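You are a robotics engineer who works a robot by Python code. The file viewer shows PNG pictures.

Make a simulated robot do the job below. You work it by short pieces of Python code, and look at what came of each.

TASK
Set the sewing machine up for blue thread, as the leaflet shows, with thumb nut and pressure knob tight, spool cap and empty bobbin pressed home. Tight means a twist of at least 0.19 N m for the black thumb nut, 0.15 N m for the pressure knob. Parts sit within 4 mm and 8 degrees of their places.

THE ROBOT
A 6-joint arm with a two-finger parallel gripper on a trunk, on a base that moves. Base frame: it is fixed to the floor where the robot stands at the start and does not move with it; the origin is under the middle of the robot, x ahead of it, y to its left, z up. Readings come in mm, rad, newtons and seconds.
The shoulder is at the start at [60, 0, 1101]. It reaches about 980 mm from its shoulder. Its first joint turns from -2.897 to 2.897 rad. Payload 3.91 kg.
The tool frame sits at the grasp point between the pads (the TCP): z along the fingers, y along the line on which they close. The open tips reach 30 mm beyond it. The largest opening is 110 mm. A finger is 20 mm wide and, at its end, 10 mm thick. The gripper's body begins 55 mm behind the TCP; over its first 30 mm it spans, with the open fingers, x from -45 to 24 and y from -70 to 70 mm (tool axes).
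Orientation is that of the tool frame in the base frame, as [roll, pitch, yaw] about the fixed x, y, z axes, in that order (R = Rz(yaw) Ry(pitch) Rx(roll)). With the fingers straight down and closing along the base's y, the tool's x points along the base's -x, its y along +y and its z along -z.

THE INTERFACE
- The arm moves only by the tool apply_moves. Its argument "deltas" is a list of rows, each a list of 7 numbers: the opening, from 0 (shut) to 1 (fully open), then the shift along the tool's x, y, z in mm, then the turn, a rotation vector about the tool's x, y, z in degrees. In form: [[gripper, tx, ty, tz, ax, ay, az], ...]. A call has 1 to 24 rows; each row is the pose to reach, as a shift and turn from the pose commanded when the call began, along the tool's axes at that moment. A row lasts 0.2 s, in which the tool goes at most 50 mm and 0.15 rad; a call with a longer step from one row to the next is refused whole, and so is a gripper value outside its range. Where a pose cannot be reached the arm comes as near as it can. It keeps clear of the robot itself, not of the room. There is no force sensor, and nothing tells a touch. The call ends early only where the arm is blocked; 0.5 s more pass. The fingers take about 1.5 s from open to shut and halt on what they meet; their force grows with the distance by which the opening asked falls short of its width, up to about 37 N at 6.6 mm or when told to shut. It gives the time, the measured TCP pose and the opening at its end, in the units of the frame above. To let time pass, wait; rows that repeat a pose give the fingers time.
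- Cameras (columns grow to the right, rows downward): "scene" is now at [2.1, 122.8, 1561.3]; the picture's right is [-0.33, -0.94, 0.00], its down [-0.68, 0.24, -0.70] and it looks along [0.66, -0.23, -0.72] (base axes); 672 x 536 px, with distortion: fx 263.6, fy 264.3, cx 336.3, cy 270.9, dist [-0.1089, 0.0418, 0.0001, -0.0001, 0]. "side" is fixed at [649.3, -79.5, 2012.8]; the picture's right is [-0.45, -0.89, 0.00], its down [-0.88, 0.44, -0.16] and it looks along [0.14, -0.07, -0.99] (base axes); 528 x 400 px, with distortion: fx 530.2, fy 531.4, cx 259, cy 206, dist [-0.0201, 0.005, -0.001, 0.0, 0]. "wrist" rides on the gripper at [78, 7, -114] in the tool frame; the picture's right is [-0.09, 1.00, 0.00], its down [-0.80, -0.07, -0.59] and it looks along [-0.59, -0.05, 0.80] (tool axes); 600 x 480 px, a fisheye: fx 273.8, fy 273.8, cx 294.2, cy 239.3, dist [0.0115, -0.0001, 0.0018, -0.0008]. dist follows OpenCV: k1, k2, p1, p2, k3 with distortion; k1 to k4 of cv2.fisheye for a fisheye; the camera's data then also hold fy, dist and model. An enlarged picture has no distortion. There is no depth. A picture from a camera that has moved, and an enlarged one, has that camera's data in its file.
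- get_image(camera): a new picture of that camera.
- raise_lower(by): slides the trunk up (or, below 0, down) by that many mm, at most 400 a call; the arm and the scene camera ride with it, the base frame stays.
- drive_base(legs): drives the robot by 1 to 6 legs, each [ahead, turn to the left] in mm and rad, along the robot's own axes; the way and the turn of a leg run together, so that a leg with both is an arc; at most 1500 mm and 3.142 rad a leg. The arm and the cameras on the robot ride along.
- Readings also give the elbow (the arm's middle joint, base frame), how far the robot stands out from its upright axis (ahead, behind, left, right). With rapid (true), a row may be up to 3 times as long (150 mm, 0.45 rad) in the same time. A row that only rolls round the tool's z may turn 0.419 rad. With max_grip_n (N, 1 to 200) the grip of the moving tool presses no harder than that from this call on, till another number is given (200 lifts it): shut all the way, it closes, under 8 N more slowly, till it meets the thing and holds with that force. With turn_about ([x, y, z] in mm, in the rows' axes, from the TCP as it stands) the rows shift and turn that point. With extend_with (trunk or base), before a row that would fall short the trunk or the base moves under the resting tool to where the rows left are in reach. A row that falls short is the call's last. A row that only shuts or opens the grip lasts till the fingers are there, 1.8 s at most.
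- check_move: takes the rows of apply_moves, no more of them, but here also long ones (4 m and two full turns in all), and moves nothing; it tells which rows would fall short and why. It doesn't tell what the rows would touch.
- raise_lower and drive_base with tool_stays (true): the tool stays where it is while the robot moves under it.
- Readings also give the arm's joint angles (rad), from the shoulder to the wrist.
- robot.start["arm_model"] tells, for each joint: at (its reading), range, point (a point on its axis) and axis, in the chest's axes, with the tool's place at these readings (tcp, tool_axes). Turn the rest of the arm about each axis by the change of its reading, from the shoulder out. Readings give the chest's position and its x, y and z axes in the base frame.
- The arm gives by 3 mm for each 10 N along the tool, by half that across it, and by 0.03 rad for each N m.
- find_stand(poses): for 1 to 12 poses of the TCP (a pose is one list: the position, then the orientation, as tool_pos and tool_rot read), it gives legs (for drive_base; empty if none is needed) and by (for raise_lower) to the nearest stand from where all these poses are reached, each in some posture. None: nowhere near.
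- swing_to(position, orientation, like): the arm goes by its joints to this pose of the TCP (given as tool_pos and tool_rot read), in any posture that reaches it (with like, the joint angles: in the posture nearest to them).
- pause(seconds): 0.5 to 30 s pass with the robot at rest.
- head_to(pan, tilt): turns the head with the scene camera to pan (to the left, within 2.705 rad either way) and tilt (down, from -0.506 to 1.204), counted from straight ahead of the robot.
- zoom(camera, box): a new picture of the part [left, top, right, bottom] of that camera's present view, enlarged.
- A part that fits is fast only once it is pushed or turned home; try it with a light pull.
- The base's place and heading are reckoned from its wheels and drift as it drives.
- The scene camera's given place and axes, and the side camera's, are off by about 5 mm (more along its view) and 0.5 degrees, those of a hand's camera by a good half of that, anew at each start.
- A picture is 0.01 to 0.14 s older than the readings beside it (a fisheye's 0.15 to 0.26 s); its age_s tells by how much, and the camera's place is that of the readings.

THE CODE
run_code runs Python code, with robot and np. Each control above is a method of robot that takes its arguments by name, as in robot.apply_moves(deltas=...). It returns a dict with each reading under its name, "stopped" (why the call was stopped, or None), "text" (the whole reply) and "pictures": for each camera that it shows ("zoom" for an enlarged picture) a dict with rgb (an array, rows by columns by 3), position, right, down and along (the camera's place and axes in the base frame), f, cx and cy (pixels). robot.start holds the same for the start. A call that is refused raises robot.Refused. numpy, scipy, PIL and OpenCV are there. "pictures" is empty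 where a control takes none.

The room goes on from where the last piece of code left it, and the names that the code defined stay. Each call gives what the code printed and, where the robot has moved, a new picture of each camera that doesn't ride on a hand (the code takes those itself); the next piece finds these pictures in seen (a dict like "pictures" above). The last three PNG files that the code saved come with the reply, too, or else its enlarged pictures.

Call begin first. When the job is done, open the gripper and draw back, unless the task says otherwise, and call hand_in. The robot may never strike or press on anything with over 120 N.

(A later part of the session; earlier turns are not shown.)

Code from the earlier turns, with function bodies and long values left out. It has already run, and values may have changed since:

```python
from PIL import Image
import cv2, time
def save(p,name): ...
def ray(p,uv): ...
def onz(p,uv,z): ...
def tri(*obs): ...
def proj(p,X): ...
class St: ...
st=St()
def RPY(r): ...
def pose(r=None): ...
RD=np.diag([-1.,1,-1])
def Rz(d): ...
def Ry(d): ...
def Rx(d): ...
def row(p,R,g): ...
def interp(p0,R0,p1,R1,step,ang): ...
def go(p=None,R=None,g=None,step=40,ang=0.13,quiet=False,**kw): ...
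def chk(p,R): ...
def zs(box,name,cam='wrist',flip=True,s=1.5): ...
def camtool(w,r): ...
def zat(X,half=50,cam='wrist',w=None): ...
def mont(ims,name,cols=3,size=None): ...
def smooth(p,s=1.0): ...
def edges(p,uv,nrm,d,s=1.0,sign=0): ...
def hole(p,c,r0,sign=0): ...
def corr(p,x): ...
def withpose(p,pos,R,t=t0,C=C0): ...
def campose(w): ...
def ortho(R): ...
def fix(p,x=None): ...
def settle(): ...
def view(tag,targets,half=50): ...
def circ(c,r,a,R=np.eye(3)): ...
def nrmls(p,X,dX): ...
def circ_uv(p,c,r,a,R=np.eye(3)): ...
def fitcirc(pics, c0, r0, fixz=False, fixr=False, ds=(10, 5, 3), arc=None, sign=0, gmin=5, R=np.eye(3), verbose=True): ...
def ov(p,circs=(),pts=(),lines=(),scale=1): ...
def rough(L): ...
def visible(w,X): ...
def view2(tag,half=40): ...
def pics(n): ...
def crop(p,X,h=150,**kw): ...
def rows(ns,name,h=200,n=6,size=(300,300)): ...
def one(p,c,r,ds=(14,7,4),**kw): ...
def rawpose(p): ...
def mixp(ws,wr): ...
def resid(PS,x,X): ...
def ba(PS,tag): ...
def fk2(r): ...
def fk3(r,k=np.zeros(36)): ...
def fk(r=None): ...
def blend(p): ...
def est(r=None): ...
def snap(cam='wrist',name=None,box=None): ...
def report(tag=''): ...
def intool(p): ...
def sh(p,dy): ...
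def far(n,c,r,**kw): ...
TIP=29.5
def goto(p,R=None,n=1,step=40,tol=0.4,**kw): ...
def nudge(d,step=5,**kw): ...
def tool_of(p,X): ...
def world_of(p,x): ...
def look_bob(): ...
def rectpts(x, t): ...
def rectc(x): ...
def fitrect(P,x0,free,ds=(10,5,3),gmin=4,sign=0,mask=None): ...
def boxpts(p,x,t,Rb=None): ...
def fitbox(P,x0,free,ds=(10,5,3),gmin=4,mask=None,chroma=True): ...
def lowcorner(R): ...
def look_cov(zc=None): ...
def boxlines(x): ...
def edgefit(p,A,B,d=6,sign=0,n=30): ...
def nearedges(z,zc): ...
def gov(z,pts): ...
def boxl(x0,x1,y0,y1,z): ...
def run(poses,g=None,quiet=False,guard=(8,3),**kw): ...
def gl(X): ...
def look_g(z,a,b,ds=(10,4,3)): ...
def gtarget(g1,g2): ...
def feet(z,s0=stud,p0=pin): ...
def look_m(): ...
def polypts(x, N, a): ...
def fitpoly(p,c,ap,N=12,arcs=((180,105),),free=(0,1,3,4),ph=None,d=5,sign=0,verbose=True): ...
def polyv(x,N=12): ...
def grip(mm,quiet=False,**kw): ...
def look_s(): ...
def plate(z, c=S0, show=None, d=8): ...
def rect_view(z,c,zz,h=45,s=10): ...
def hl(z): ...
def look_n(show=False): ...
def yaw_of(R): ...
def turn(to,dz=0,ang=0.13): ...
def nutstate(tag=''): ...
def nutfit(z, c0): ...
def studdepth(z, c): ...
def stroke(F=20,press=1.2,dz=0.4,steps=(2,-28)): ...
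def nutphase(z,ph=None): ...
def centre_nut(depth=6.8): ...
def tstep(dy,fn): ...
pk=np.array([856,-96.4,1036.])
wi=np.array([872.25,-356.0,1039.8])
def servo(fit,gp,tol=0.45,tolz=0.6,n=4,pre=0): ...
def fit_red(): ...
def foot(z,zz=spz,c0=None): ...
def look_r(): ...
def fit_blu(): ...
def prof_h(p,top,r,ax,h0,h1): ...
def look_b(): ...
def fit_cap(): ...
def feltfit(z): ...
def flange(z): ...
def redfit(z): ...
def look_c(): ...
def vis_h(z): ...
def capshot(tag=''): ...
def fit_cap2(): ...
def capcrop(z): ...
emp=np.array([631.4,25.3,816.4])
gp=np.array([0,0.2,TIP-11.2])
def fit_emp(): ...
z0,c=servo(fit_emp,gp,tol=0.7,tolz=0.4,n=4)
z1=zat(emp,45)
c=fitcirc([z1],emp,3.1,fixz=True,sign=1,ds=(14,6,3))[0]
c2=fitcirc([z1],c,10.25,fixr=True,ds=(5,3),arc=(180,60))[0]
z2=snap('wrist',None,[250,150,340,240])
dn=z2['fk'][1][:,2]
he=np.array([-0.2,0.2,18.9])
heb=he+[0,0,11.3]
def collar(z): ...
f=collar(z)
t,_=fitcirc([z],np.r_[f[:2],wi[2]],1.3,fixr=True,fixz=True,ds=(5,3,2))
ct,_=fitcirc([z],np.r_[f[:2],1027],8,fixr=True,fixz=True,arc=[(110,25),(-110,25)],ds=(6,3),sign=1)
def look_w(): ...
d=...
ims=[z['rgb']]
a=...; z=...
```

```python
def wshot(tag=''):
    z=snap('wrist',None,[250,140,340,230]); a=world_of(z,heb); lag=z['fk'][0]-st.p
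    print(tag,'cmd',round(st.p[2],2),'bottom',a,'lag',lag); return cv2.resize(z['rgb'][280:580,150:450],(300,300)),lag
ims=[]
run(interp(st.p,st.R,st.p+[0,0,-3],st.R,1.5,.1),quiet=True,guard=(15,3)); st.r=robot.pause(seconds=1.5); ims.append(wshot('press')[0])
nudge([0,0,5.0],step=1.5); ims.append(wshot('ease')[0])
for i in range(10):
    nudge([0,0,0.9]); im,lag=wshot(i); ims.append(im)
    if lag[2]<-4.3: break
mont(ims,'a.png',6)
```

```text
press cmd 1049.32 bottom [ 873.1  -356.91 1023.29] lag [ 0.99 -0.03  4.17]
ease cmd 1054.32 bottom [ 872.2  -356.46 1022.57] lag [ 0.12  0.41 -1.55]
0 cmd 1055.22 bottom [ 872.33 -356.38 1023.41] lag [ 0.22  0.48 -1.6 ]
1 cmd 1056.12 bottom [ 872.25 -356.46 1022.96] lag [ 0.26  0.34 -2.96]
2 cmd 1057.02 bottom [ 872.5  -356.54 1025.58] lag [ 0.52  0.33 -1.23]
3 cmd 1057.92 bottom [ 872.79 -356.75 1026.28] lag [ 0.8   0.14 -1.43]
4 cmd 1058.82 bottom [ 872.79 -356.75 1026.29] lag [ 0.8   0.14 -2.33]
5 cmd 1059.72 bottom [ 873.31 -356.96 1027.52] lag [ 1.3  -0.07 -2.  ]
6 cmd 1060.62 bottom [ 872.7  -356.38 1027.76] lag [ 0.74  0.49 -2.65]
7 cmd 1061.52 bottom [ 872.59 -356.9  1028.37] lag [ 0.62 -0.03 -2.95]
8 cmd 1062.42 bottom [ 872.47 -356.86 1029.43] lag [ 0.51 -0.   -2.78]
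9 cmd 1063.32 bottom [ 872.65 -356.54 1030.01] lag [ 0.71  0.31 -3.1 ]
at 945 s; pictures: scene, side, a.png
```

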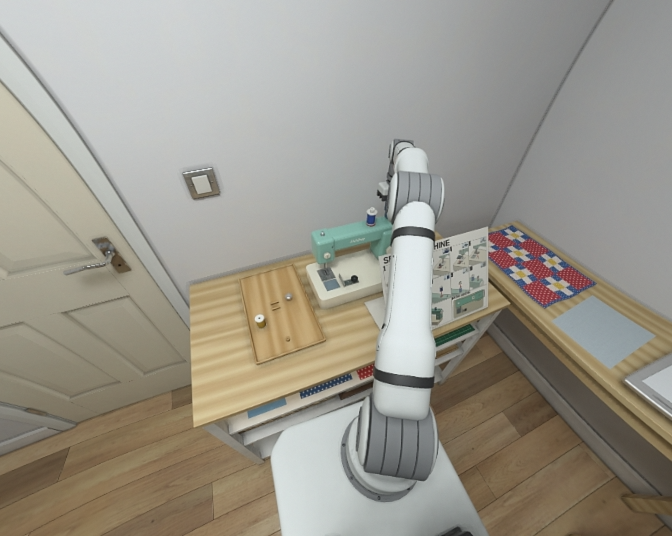

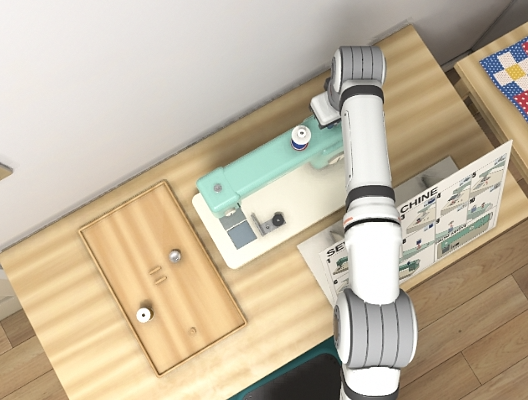

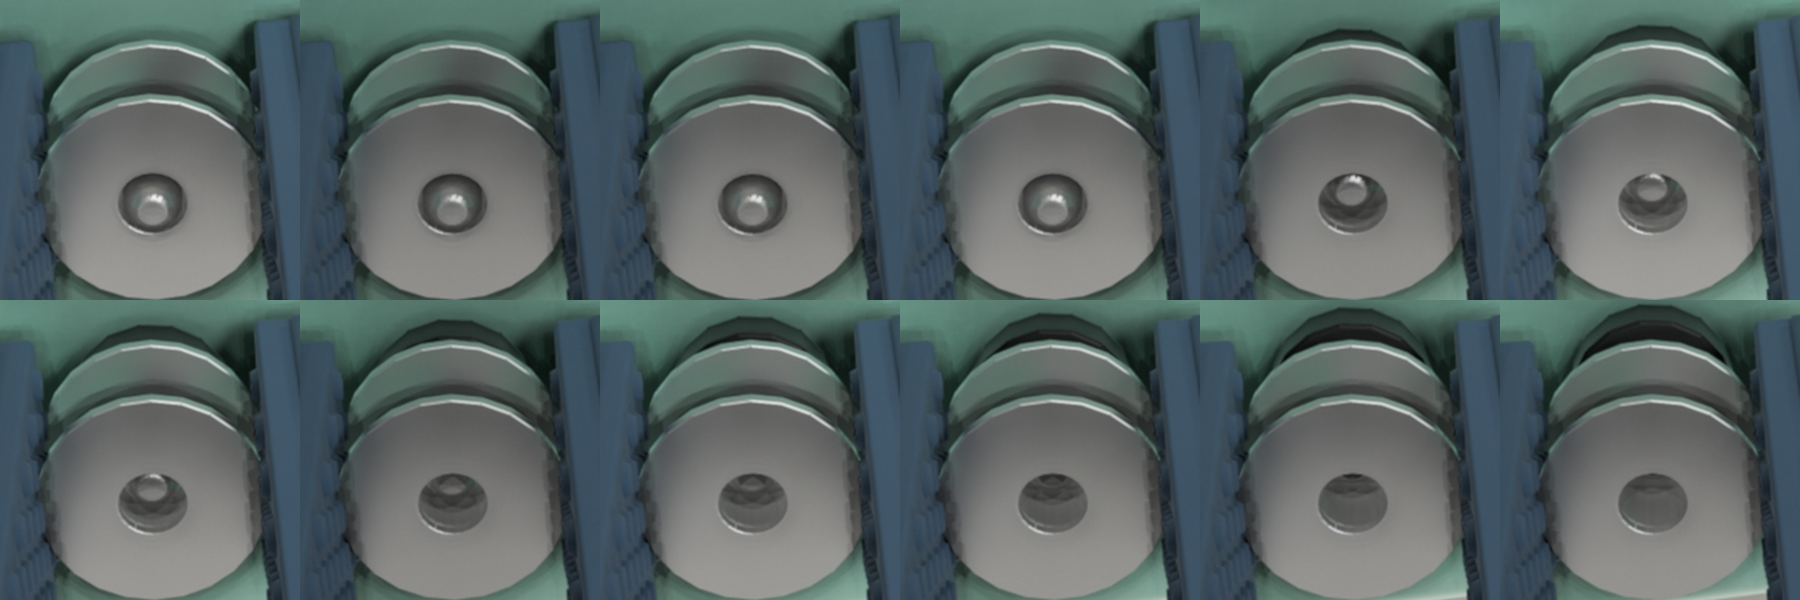

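```python
print(st.r['text']); print(fk()[0],pose()[0],st.p)
z=snap('wrist',None,[250,140,340,230]); print(rawpose(z)[0], collar(z), world_of(z,heb))
zz=snap('side',None,[270,80,390,200]); save(zz,'a.png')
```

```text
t: 944.7
tool_pos: [873.3, -355.8, 1061.4]
tool_rot: [3.141, 0.0, 3.14]
width: 19.1
joint angles: [0.475, 0.915, 0.0, 0.894, 0.0, 1.335, -0.461]
elbow: [540.5, -194.9, 1319.8]
trunk travel left (down, up): [-526.0, 84.0]
robot x, y, heading: [179.6, -39.3, 0.01]
stands out: [743.0, 260.0, 263.0, 380.0]
chest position: [178.2, -41.6, 1101.4]
chest axes: [[0.9999, 0.0114, -0.0001], [-0.0114, 0.9999, 0.0], [0.0001, 0.0, 1.0]]
head pan, tilt: [-0.333, 0.799]
[ 872.04 -357.35 1059.71] [ 873.3 -355.8 1061.4] [ 871.78 -357.07 1063.32]
[ 873.   -355.97 1060.54] [ 871.82 -356.49 1023.  ] [ 872.65 -356.54 1030.01]
at 945 s; pictures: a.png
```

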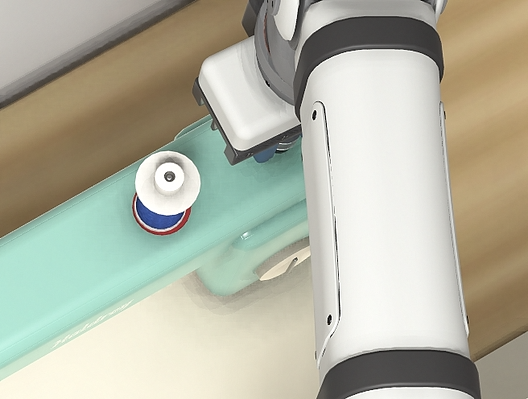

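```python
c=fitcirc([z],world_of(z,he-[0,0,3.3]),3.1,fixz=True,ds=(10,5,3))[0]; print(tool_of(z,c))
he=he-[0,0,3.3]; heb=he+[0,0,11.3]
a=world_of(z,heb); nudge([0,0,1026.4-a[2]],step=1.5); im1,lag=wshot('down')
grip(30)
nudge([0,0,20],step=5)
grip(8)
z=snap('wrist',None,[250,140,340,230]); tip=world_of(z,[0,0.2,TIP]); print('tip',tip)
btop=np.r_[872.2,-356.3,1038.0]
c=fitcirc([z],btop,10.25,fixz=True,fixr=True,ds=(10,5,3),arc=(0,50))[0]
save(z,'a.png')
```

```text
circ [ 873.01 -356.51 1044.61] d 6.12 res [0.12] n [90]
[-0.54  0.25 15.6 ]
down cmd 1056.4 bottom [ 872.66 -356.76 1028.08] lag [ 0.67  0.11 -1.42]
width 29.9
width 7.1
tip [ 871.35 -356.96 1044.44]
circ [ 872.13 -357.19 1038.  ] d 20.5 res [1.52] n [25]
at 952 s; pictures: scene, side, a.png
```

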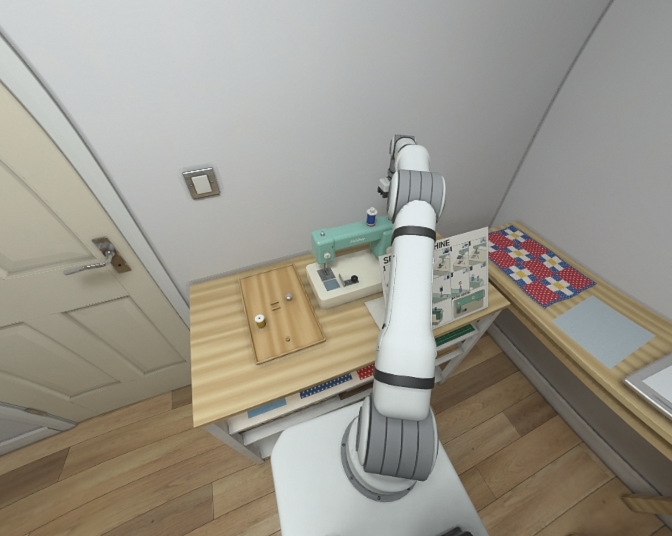

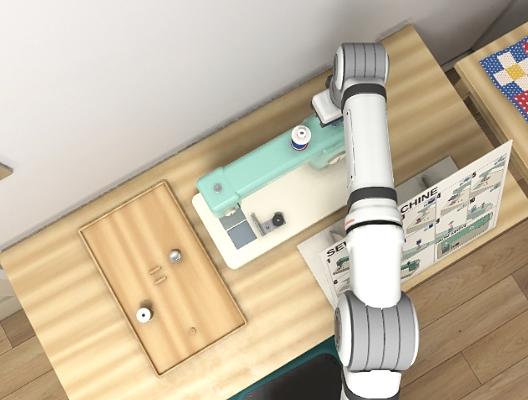

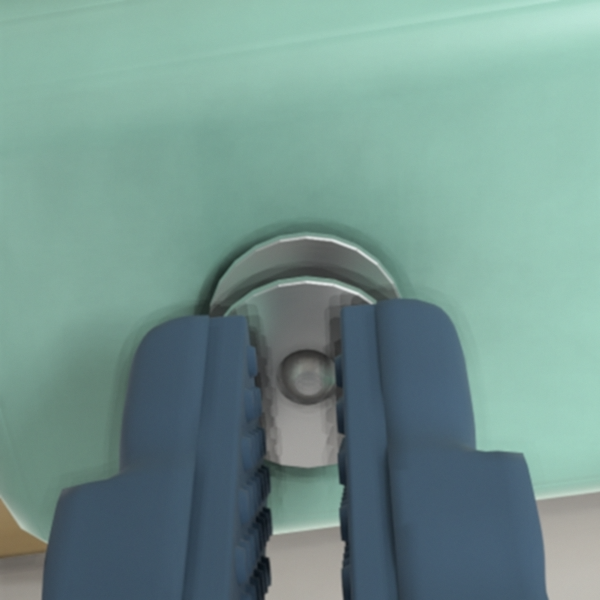

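```python
nudge([0.5,0.5,-4],step=2)
ims=[]
def pshot(tag=''):
    z=snap('wrist',None,[250,140,340,230]); a=world_of(z,[0,0.2,TIP]); lag=z['fk'][0]-st.p
    print(tag,'cmd',round(st.p[2],2),'tip',a,'lag',lag); return cv2.resize(z['rgb'][220:520,150:450],(300,300)),lag
for i in range(8):
    run(interp(st.p,st.R,st.p+[0,0,-2],st.R,2,.1),quiet=True,guard=(18,3)); st.r=robot.pause(seconds=0.8); im,lag=pshot(i); ims.append(im)
    if lag[2]>8: break
run(interp(st.p,st.R,st.p+[0,0,lag[2]+2.3+10],st.R,3,.1),quiet=True,guard=(18,3)); settle(); ims.append(pshot('up')[0])
mont(ims,'a.png',5)
```

```text
0 cmd 1070.4 tip [ 872.51 -356.   1038.39] lag [ 0.15  0.41 -2.51]
1 cmd 1068.4 tip [ 872.51 -356.   1038.79] lag [ 0.16  0.4  -0.11]
2 cmd 1066.4 tip [ 873.04 -356.12 1038.46] lag [0.61 0.32 1.56]
3 cmd 1064.4 tip [ 872.78 -356.67 1038.45] lag [ 0.3  -0.27  3.55]
4 cmd 1062.4 tip [ 872.57 -356.46 1038.  ] lag [ 0.07 -0.04  5.1 ]
5 cmd 1060.4 tip [ 872.7  -357.05 1037.17] lag [ 0.14 -0.55  6.27]
6 cmd 1058.4 tip [ 873.06 -357.07 1037.54] lag [ 0.47 -0.54  8.63]
up cmd 1079.34 tip [ 872.7  -355.87 1048.45] lag [ 0.31  0.54 -1.38]
at 964 s; pictures: scene, side, a.png
```

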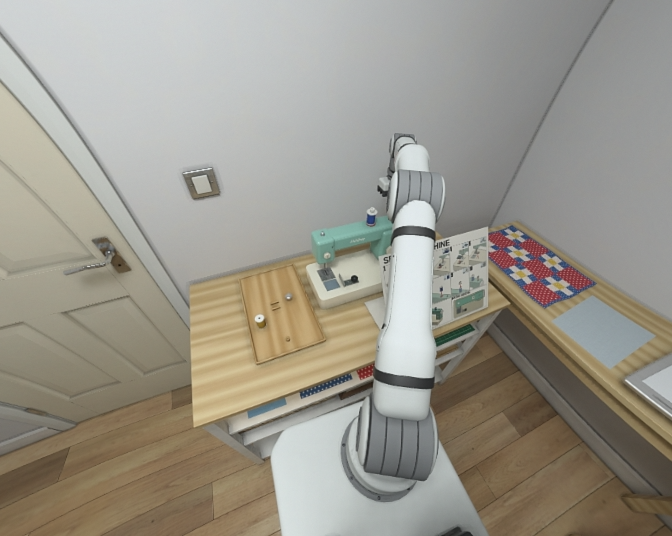

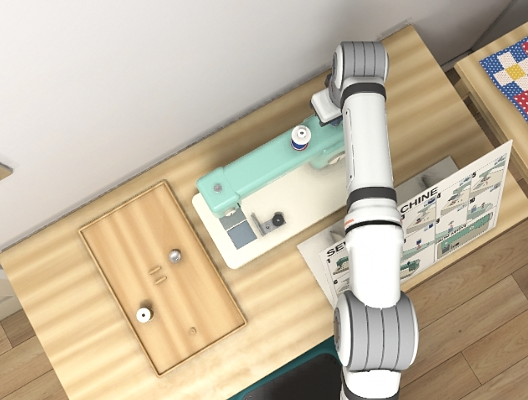

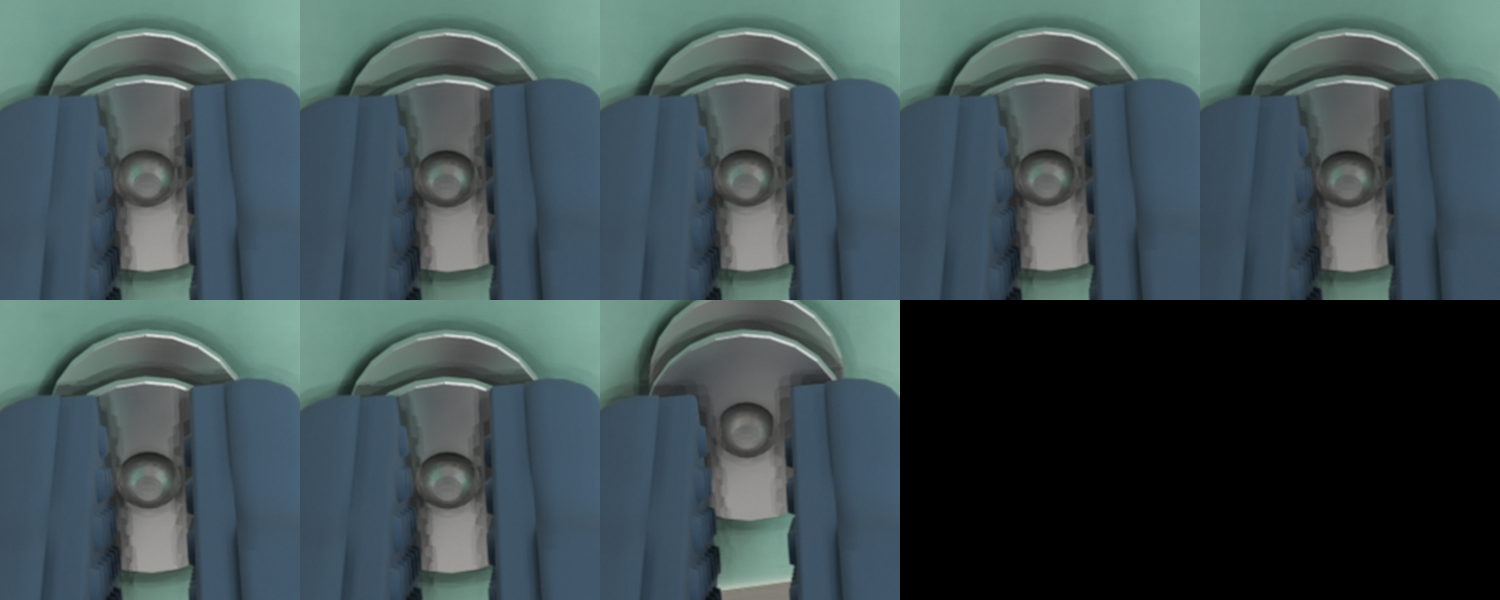

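```python
grip(30)
nudge([-0.3,-0.2,1038-6-1048.4],step=4)
grip(0,max_grip_n=3)
ims=[]
def pshot(tag=''):
    z=snap('wrist',None,[250,140,340,230]); a=world_of(z,[0,0.2,TIP]); lag=z['fk'][0]-st.p
    print(tag,'cmd',round(st.p[2],2),'tip',a,'lag',lag,'w',st.r['width']); return cv2.resize(z['rgb'][250:550,150:450],(300,300)),lag
ims.append(pshot('grip')[0])
for i in range(4):
    nudge([0,0,1.1]); ims.append(pshot(i)[0])
mont(ims,'a.png',5)
```

```text
width 29.8
width 19.5
grip cmd 1062.94 tip [ 872.57 -356.47 1031.54] lag [ 0.55  0.2  -1.89] w 19.5
0 cmd 1064.04 tip [ 872.1  -356.88 1031.32] lag [ 0.06 -0.25 -3.22] w 19.5
1 cmd 1065.14 tip [ 872.72 -355.57 1033.67] lag [ 0.7   1.08 -1.97] w 19.4
2 cmd 1066.24 tip [ 872.23 -355.99 1033.33] lag [ 0.17  0.62 -3.4 ] w 19.6
3 cmd 1067.34 tip [ 872.19 -356.74 1035.47] lag [ 0.13 -0.12 -2.37] w 19.4
at 973 s; pictures: scene, side, a.png
```

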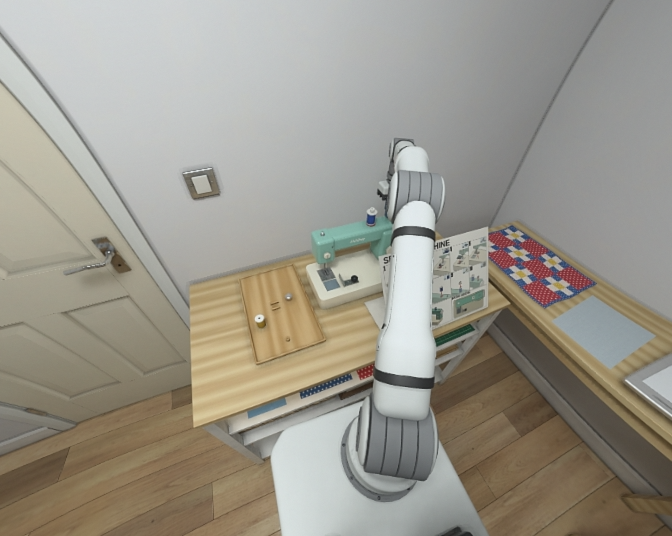

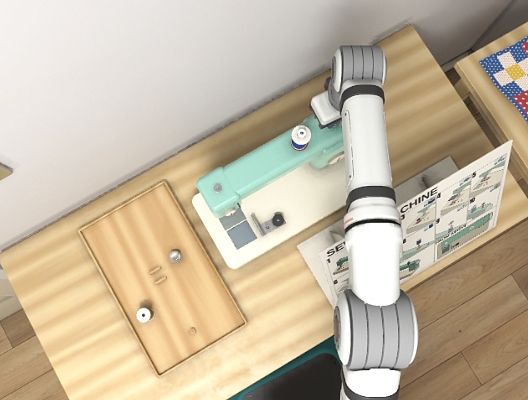

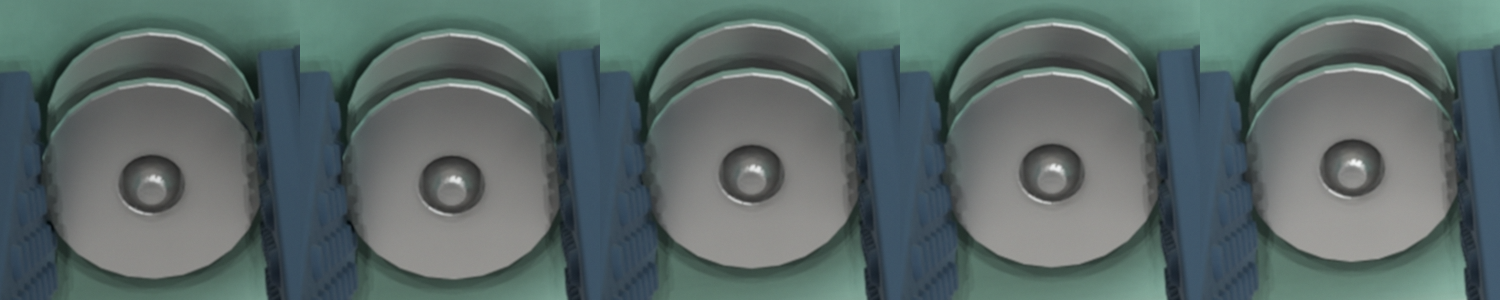

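```python
grip(30)
nudge([0,0,-5],step=3)
grip(0,max_grip_n=10)
ims=[pshot('grip')[0]]
for i in range(5):
    nudge([0,0,1.0]); ims.append(pshot(i)[0])
mont(ims,'a.png',6)
```

```text
width 30.5
width 19.5
grip cmd 1062.34 tip [ 871.51 -356.02 1030.74] lag [-0.44  0.62 -2.1 ] w 19.5
0 cmd 1063.34 tip [ 871.51 -356.   1030.73] lag [-0.43  0.62 -3.11] w 19.5
1 cmd 1064.34 tip [ 871.29 -355.87 1030.73] lag [-0.61  0.73 -4.1 ] w 19.5
2 cmd 1065.34 tip [ 870.88 -355.91 1030.48] lag [-0.97  0.71 -5.36] w 19.5
3 cmd 1066.34 tip [ 872.15 -356.2  1034.12] lag [ 0.26  0.41 -2.72] w 19.5
4 cmd 1067.34 tip [ 872.61 -356.51 1035.55] lag [ 0.73  0.1  -2.29] w 19.5
at 982 s; pictures: scene, side, a.png
```

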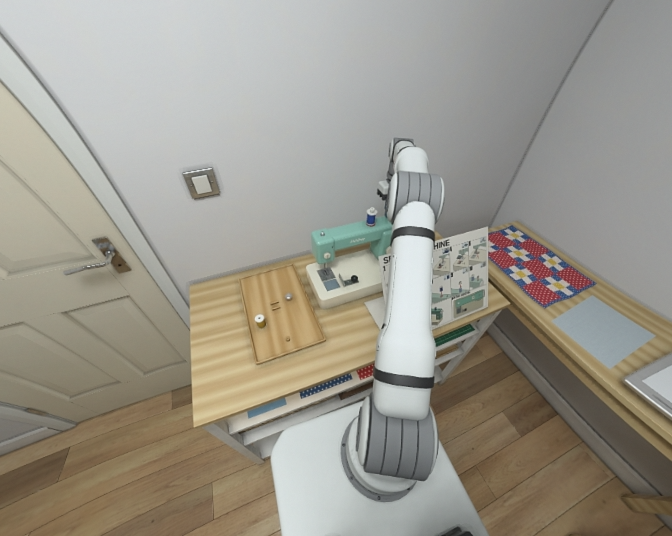

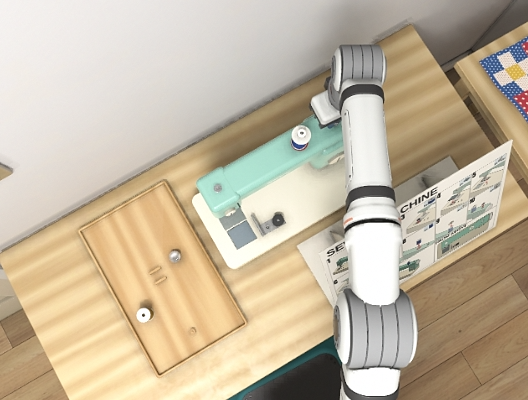

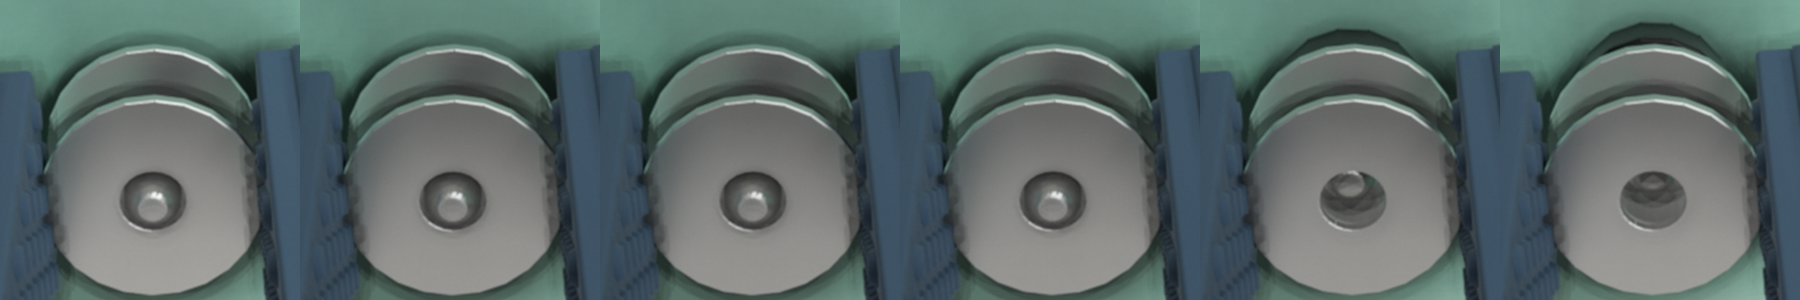

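```python
nudge([0,0,-5.5],step=1.5); ims=[pshot('down')[0]]
grip(30)
nudge([0.3,0.2,14],step=5)
grip(8)
z=snap('wrist',None,[250,140,340,230]); tip=world_of(z,[0,0.2,TIP]); print(tip)
nudge([0,0,1038.4-tip[2]],step=2)
for i in range(8):
    run(interp(st.p,st.R,st.p+[0,0,-2],st.R,2,.1),quiet=True,guard=(18,3)); st.r=robot.pause(seconds=0.8); im,lag=pshot(i)
    if lag[2]>8: break
ims.append(im)
run(interp(st.p,st.R,st.p+[0,0,lag[2]+2.3+10],st.R,3,.1),quiet=True,guard=(18,3)); settle(); im,lag=pshot('up')
grip(30)
nudge([-0.3,-0.2,1062.9-st.p[2]],step=4)
grip(0,max_grip_n=3); ims.append(pshot('grip')[0])
for i in range(3):
    nudge([0,0,1.2]); ims.append(pshot(i)[0])
grip(32)
mont(ims,'a.png',6)
```

```text
down cmd 1061.84 tip [ 871.53 -356.03 1030.39] lag [-0.39  0.6  -1.95] w 19.5
width 30.1
width 8.3
[ 871.76 -355.56 1043.41]
0 cmd 1068.82 tip [ 872.94 -355.04 1038.86] lag [ 0.54  1.47 -0.46] w 8.3
1 cmd 1066.82 tip [ 873.03 -354.93 1038.87] lag [0.6  1.58 1.55] w 8.3
2 cmd 1064.82 tip [ 872.64 -355.53 1038.61] lag [0.08 0.99 3.29] w 8.3
3 cmd 1062.82 tip [ 872.84 -355.68 1037.57] lag [0.33 0.82 4.25] w 8.3
4 cmd 1060.82 tip [ 872.96 -355.81 1038.43] lag [0.4  0.71 7.11] w 8.3
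5 cmd 1058.82 tip [ 872.94 -356.08 1037.39] lag [0.33 0.52 8.07] w 8.2
up cmd 1079.19 tip [ 871.58 -355.49 1047.94] lag [-0.79  1.03 -1.75] w 8.3
width 30.5
width 19.5
grip cmd 1062.9 tip [ 872.08 -356.44 1031.68] lag [ 0.08  0.3  -1.72] w 19.5
0 cmd 1064.1 tip [ 872.03 -356.13 1032.14] lag [ 0.05  0.55 -2.46] w 19.5
1 cmd 1065.3 tip [ 871.98 -356.39 1032.21] lag [ 0.    0.29 -3.59] w 19.5
2 cmd 1066.5 tip [ 871.98 -355.99 1033.94] lag [-0.04  0.68 -3.06] w 19.2
width 32.3
at 1009 s; pictures: scene, side, a.png
```

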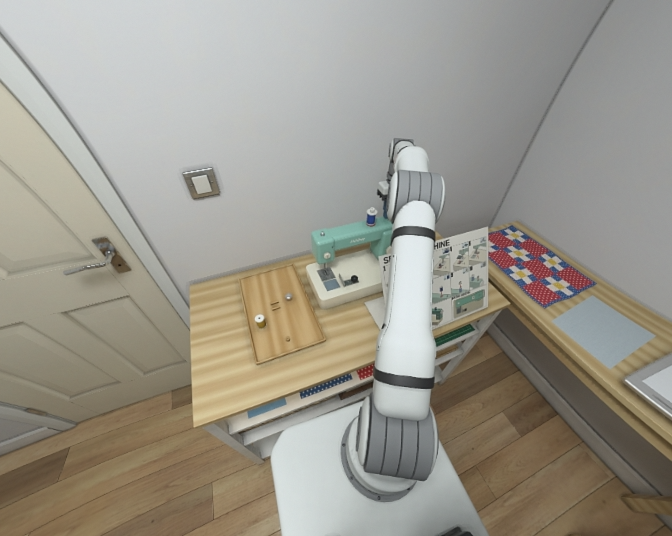

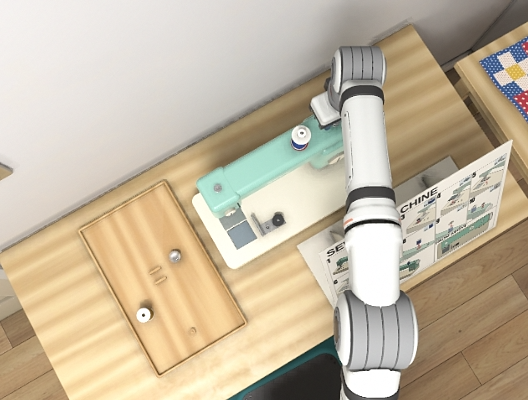

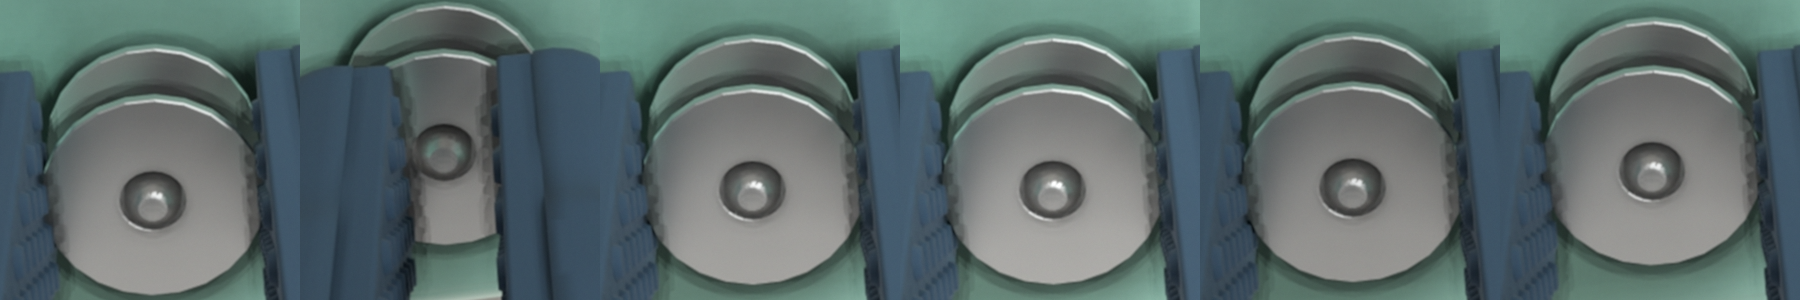

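```python
import inspect
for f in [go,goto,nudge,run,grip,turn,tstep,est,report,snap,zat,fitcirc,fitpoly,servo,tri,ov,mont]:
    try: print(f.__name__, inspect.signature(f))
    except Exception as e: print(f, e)
print(st.p, yaw_of(st.R))
report()
go(st.p+np.array([0,0,100.]),RD)
report()
```

```text
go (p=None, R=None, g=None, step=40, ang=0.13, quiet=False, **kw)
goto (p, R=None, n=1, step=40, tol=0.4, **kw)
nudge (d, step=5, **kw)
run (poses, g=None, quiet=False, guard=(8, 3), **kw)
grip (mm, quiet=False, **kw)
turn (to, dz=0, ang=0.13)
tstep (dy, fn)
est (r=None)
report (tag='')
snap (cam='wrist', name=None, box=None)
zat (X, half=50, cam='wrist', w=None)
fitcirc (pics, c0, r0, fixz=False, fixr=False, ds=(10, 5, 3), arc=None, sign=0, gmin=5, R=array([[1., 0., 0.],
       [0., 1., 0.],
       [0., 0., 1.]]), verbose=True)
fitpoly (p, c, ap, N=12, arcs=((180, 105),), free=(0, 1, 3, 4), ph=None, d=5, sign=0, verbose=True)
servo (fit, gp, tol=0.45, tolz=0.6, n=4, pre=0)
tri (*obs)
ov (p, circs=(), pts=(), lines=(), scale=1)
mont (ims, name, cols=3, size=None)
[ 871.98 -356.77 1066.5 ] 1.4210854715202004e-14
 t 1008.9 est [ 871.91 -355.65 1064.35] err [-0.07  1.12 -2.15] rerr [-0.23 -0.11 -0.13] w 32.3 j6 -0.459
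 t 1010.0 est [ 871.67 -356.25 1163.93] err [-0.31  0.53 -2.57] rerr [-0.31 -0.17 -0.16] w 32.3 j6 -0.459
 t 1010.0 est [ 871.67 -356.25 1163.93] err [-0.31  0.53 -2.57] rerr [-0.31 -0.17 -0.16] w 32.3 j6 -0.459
at 1010 s; pictures: scene, side
```

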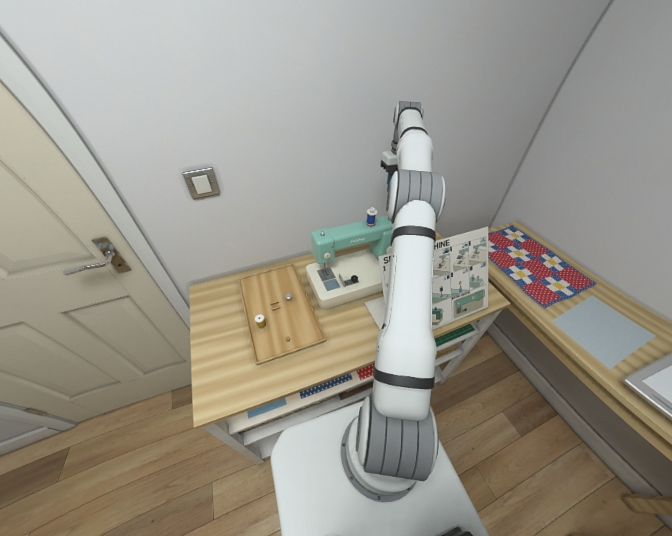

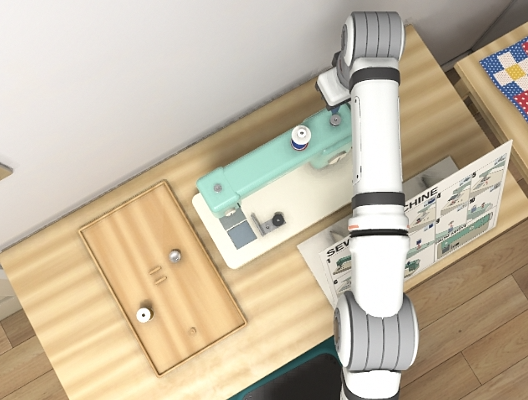

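```python
print(pk)
go(np.array([850,-110,1166.]),RD)
goto(np.array([856,-96.4,1100.]),RD)
S1=zat(np.array([856,-96.4,1030.]),35)
print(S1.keys())
w=snap('wrist','w_stud')
save(S1['rgb'],'s1') if False else None
from PIL import Image
Image.fromarray(S1['rgb']).save('s1.png')
print(S1['rgb'].shape)
```

```text
[ 856.   -96.4 1036. ]
 t 1011.9 est [ 851.35 -108.89 1162.72] err [ 1.35  1.11 -3.28] rerr [-0.43 -0.07 -0.1 ] w 32.3 j6 -0.106
goto err [-0.83  0.82  0.31] rerr [-0.27 -0.12 -0.08] j6 -0.086
dict_keys(['position', 'right', 'down', 'along', 'f', 'cx', 'cy', 'age_s', 'rgb', 'raw', 'rd', 'fk'])
Traceback (most recent call last):
  File "code114", line 6, in <module>
    w=snap('wrist','w_stud')
  File "code24", line 18, in snap
    if name: save(p,name)
             ~~~~^^^^^^^^
  File "code1", line 4, in save
    def save(p,name): Image.fromarray(p['rgb']).save(name)
                      ~~~~~~~~~~~~~~~~~~~~~~~~~~~~~~^^^^^^
ValueError: unknown file extension:
at 1014 s; pictures: scene, side, 2007_zoom.png
```

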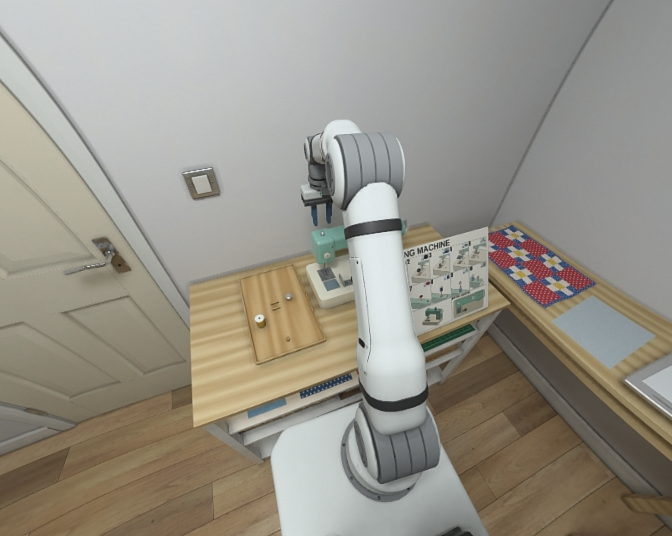

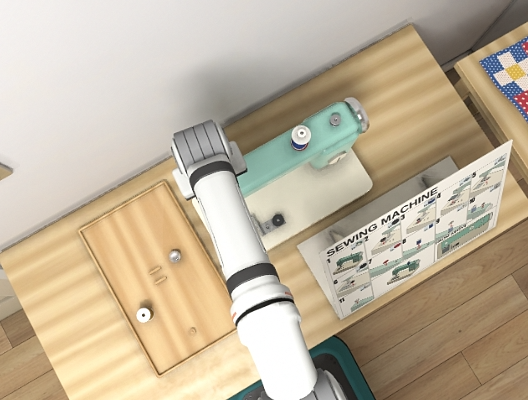

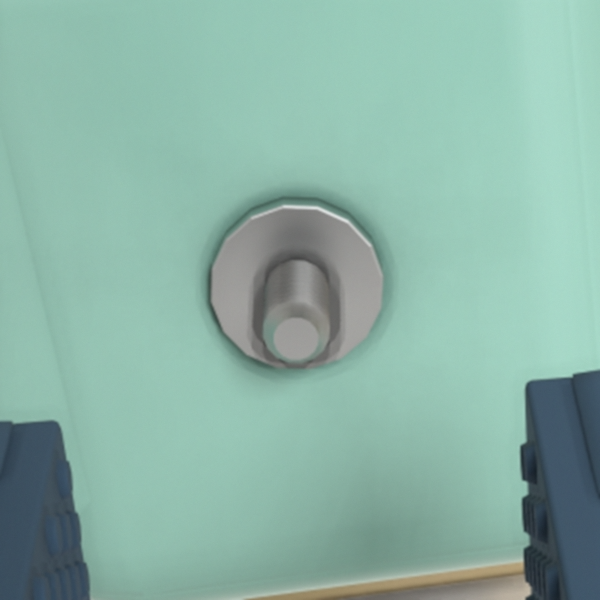

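```python
X=np.array([856,-96.4,1030.])
SS=[S1]
for p,yw in [([895,-96.4,1090.],0),([856,-96.4,1090.],-60),([856,-96.4,1090.],60),([840,-96.4,1082.],0)]:
    goto(np.array(p),Rz(yw)@RD)
    SS.append(zat(X,35))
mont([s['rgb'] for s in SS],'m.png',3)
```

```text
goto err [ 0.39  0.77 -0.3 ] rerr [-0.27 -0.09 -0.16] j6 -0.079
goto err [0.71 0.22 0.11] rerr [ 0.02 -0.17  0.09] j6 0.956
goto err [ 0.31 -0.22  0.9 ] rerr [-0.16 -0.24 -0.15] j6 -1.133
goto err [-0.21  0.35 -0.03] rerr [-0.08 -0.14  0.13] j6 -0.093
at 1029 s; pictures: scene, side, m.png
```

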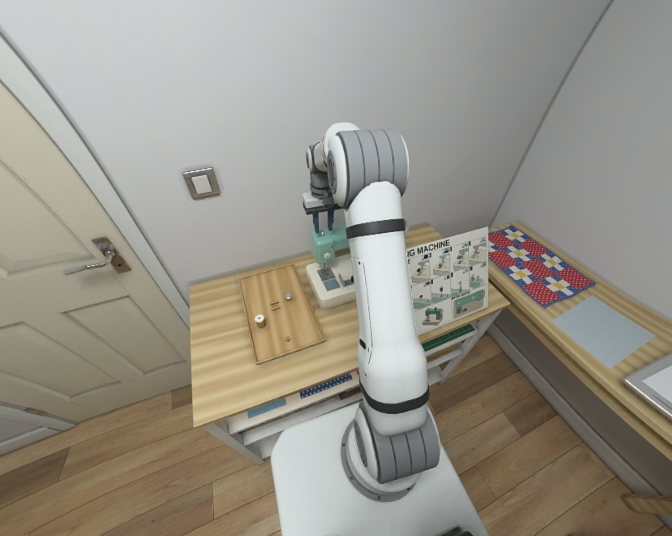

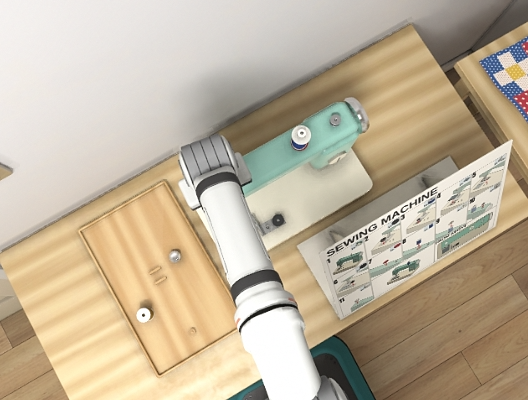

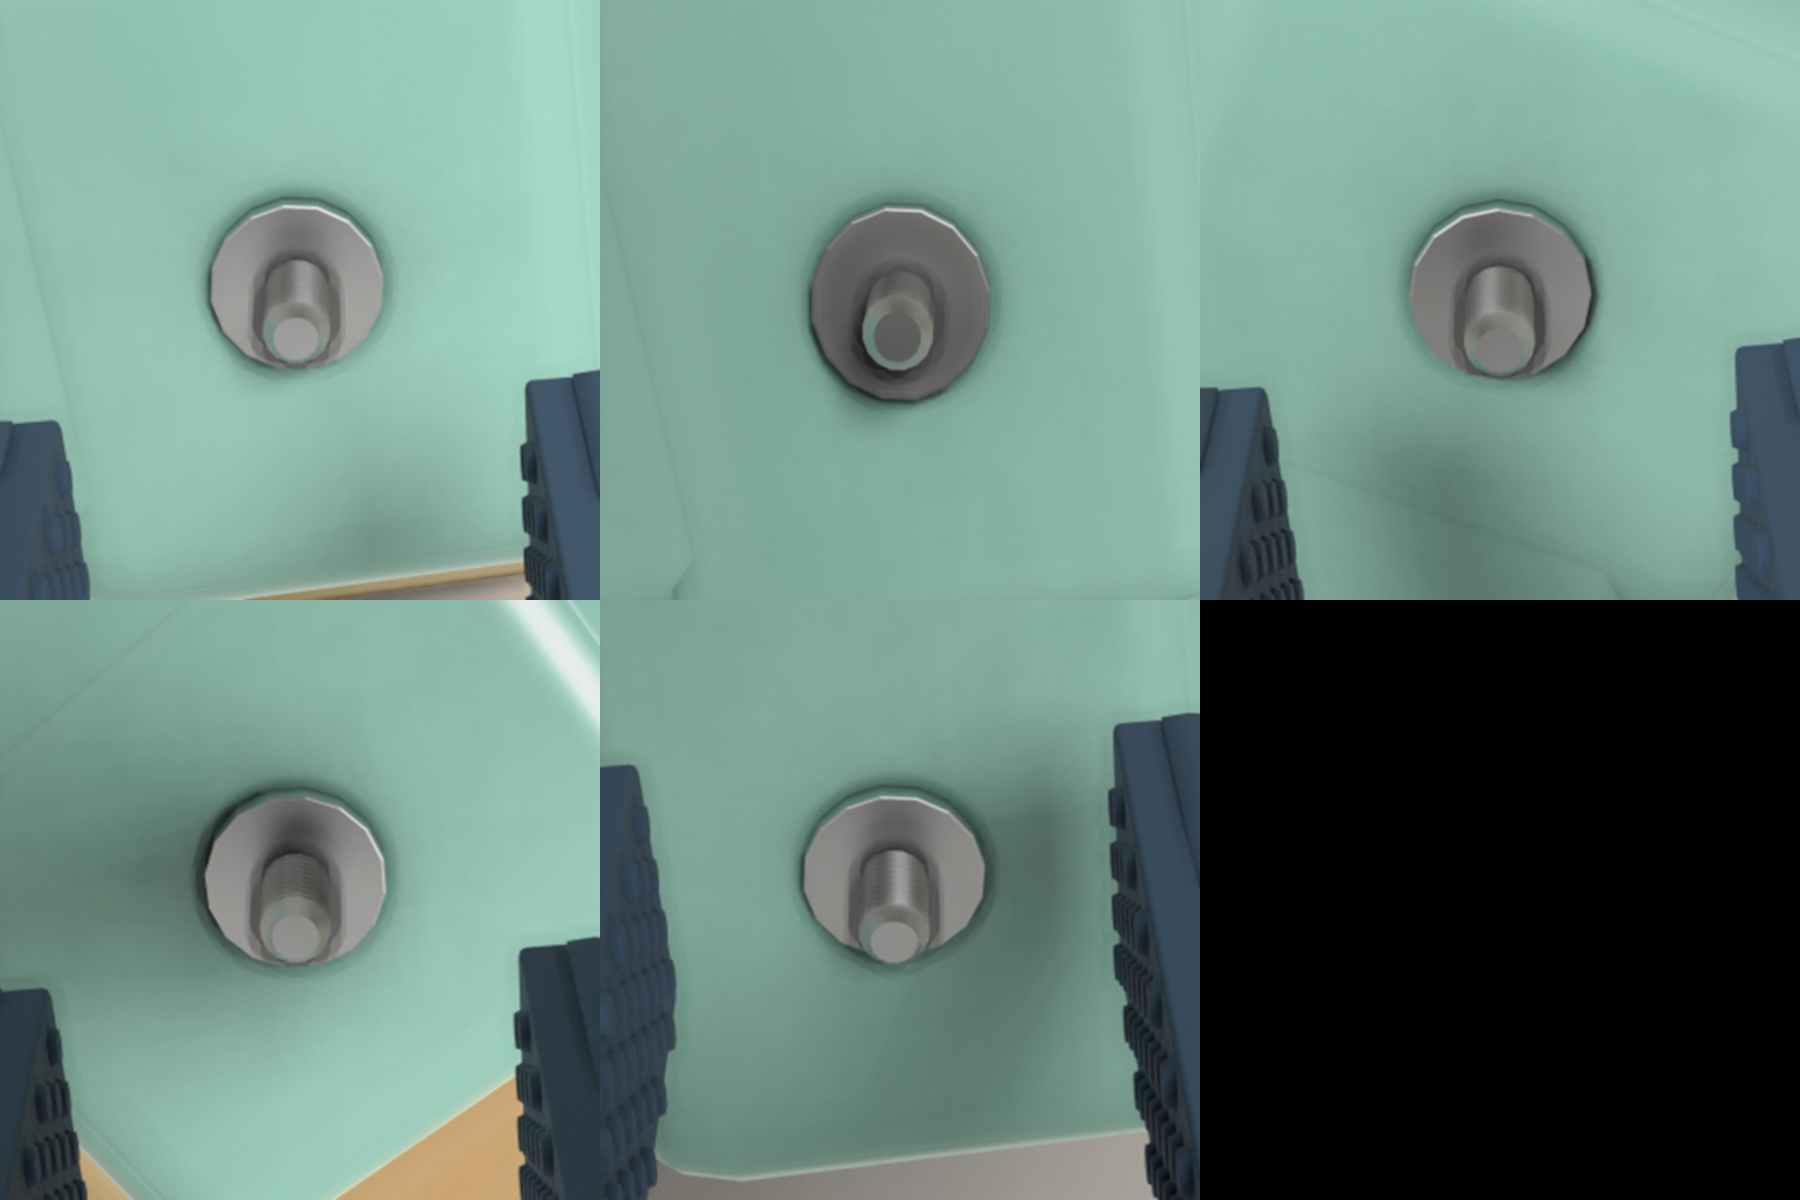

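```python
uv=[(295.5,339),(297.5,336),(299.5,350),(295,337),(294,342)]
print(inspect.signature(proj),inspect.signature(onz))
try:
    T=tri(*[(s,u) for s,u in zip(SS,uv)]); print(T)
except Exception as e:
    print('e',e)
    T=tri(*[(s,u[0],u[1]) for s,u in zip(SS,uv)]); print(T)
r=fitcirc(SS,np.array([856,-96.4,1024.5]),10.5); print(r)
```

```text
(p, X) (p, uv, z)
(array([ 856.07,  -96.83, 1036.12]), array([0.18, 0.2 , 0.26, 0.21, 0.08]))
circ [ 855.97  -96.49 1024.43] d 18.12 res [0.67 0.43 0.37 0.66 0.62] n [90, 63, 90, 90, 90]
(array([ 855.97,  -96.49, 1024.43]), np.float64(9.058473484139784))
at 1029 s; pictures: none, as the robot has not moved
```

```python
pk=np.array([856.05,-96.75,1036.1])
go(np.array([840,-96.4,1130.]),RD)
go(np.array([800,50,1130.]),RD)
KN=np.array([800.8,53.7,825.1])
goto(np.array([800.8,53.7,885.]),RD)
K1=zat(KN-[0,0,8],35)
z=robot.zoom(camera='side',box=[320,250,420,325])['pictures']['zoom']
z2=robot.zoom(camera='scene',box=[375,225,495,345])['pictures']['zoom']
Image.fromarray(K1['rgb']).save('k1.png');Image.fromarray(z['rgb']).save('l1.png');Image.fromarray(z2['rgb']).save('l2.png')
```

```text
t 1029.9 est [ 841.86  -96.04 1127.22] err [ 1.86  0.36 -2.78] rerr [-0.09 -0.14  0.13] w 32.3 j6 -0.093
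 t 1031.2 est [ 802.14   50.66 1125.61] err [ 2.14  0.66 -4.39] rerr [-0.18 -0.25  0.01] w 32.3 j6 0.164
goto err [ 0.21 -0.21 -0.55] rerr [-0.05 -0.15  0.05] j6 0.168
at 1035 s; pictures: scene, side, k1.png, l1.png, l2.png
```

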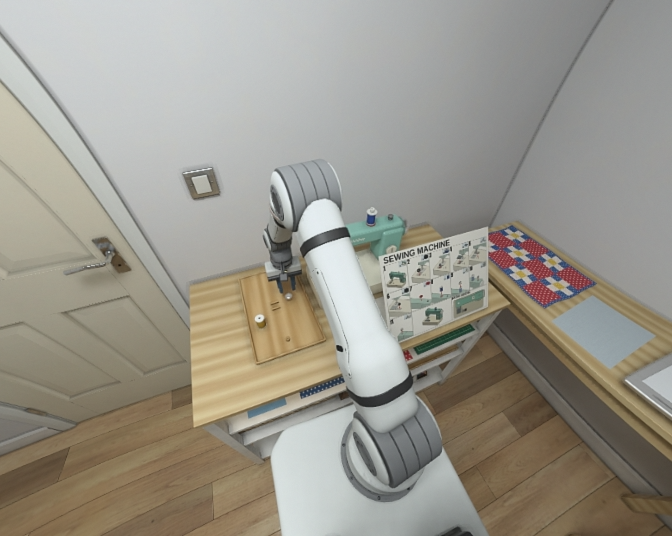

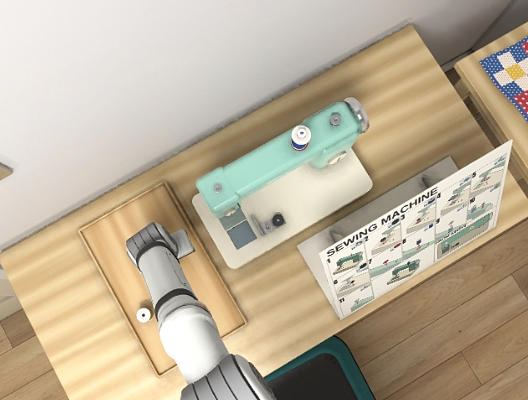

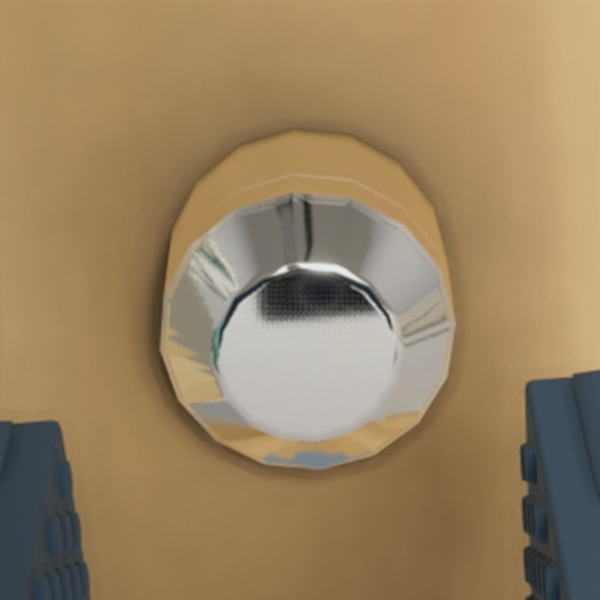

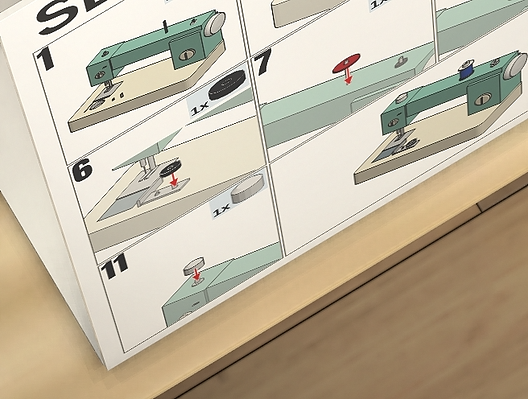

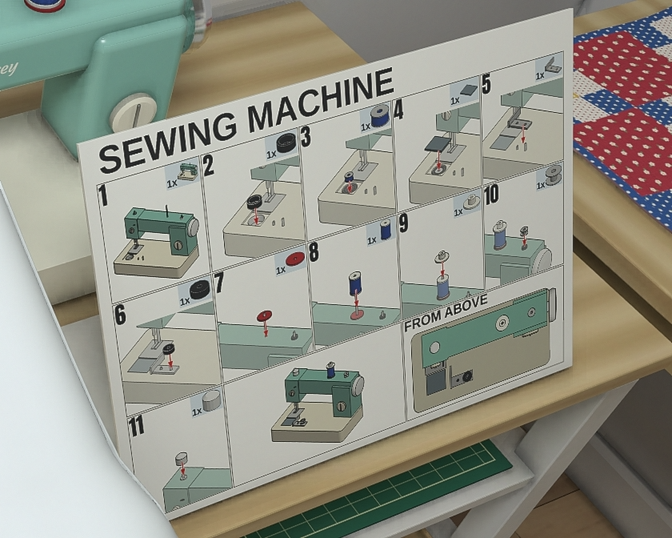

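```python
grip(44,quiet=True)
KS=[zat(KN-[0,0,8],30)]
for p,yw in [([800.8,53.7,872.],-60),([800.8,53.7,872.],60),([835,53.7,872.],0),([770,53.7,872.],0)]:
    goto(np.array(p),Rz(yw)@RD)
    KS.append(zat(KN-[0,0,8],30))
mont([s['rgb'] for s in KS],'m.png',3)
print(fitcirc(KS,np.array([800.8,53.7,825.1]),7.85,ds=(6,4,3)))
print(fitcirc(KS,np.array([800.8,53.7,820.]),13.5,ds=(10,5,3)))
```

```text
goto err [-0.05  0.51 -0.5 ] rerr [-0.29  0.19  0.07] j6 1.22
goto err [ 0.02  0.09 -0.69] rerr [-0.12 -0.09 -0.27] j6 -0.873
goto err [ 0.4  -0.17 -0.51] rerr [-0.35 -0.29 -0.02] j6 0.166
goto err [-0.66  0.54 -0.9 ] rerr [-0.16  0.09  0.04] j6 0.18
circ [800.84  53.48 825.07] d 15.55 res [2.49 1.13 1.46 1.53 1.62] n [90, 90, 89, 90, 84]
(array([800.84,  53.48, 825.07]), np.float64(7.773555128473231))
circ [801.09  53.6  820.69] d 26.26 res [2.29 2.56 1.98 1.72 1.88] n [71, 83, 84, 82, 90]
(array([801.09,  53.6 , 820.69]), np.float64(13.128182833317762))
at 1051 s; pictures: scene, side, m.png
```

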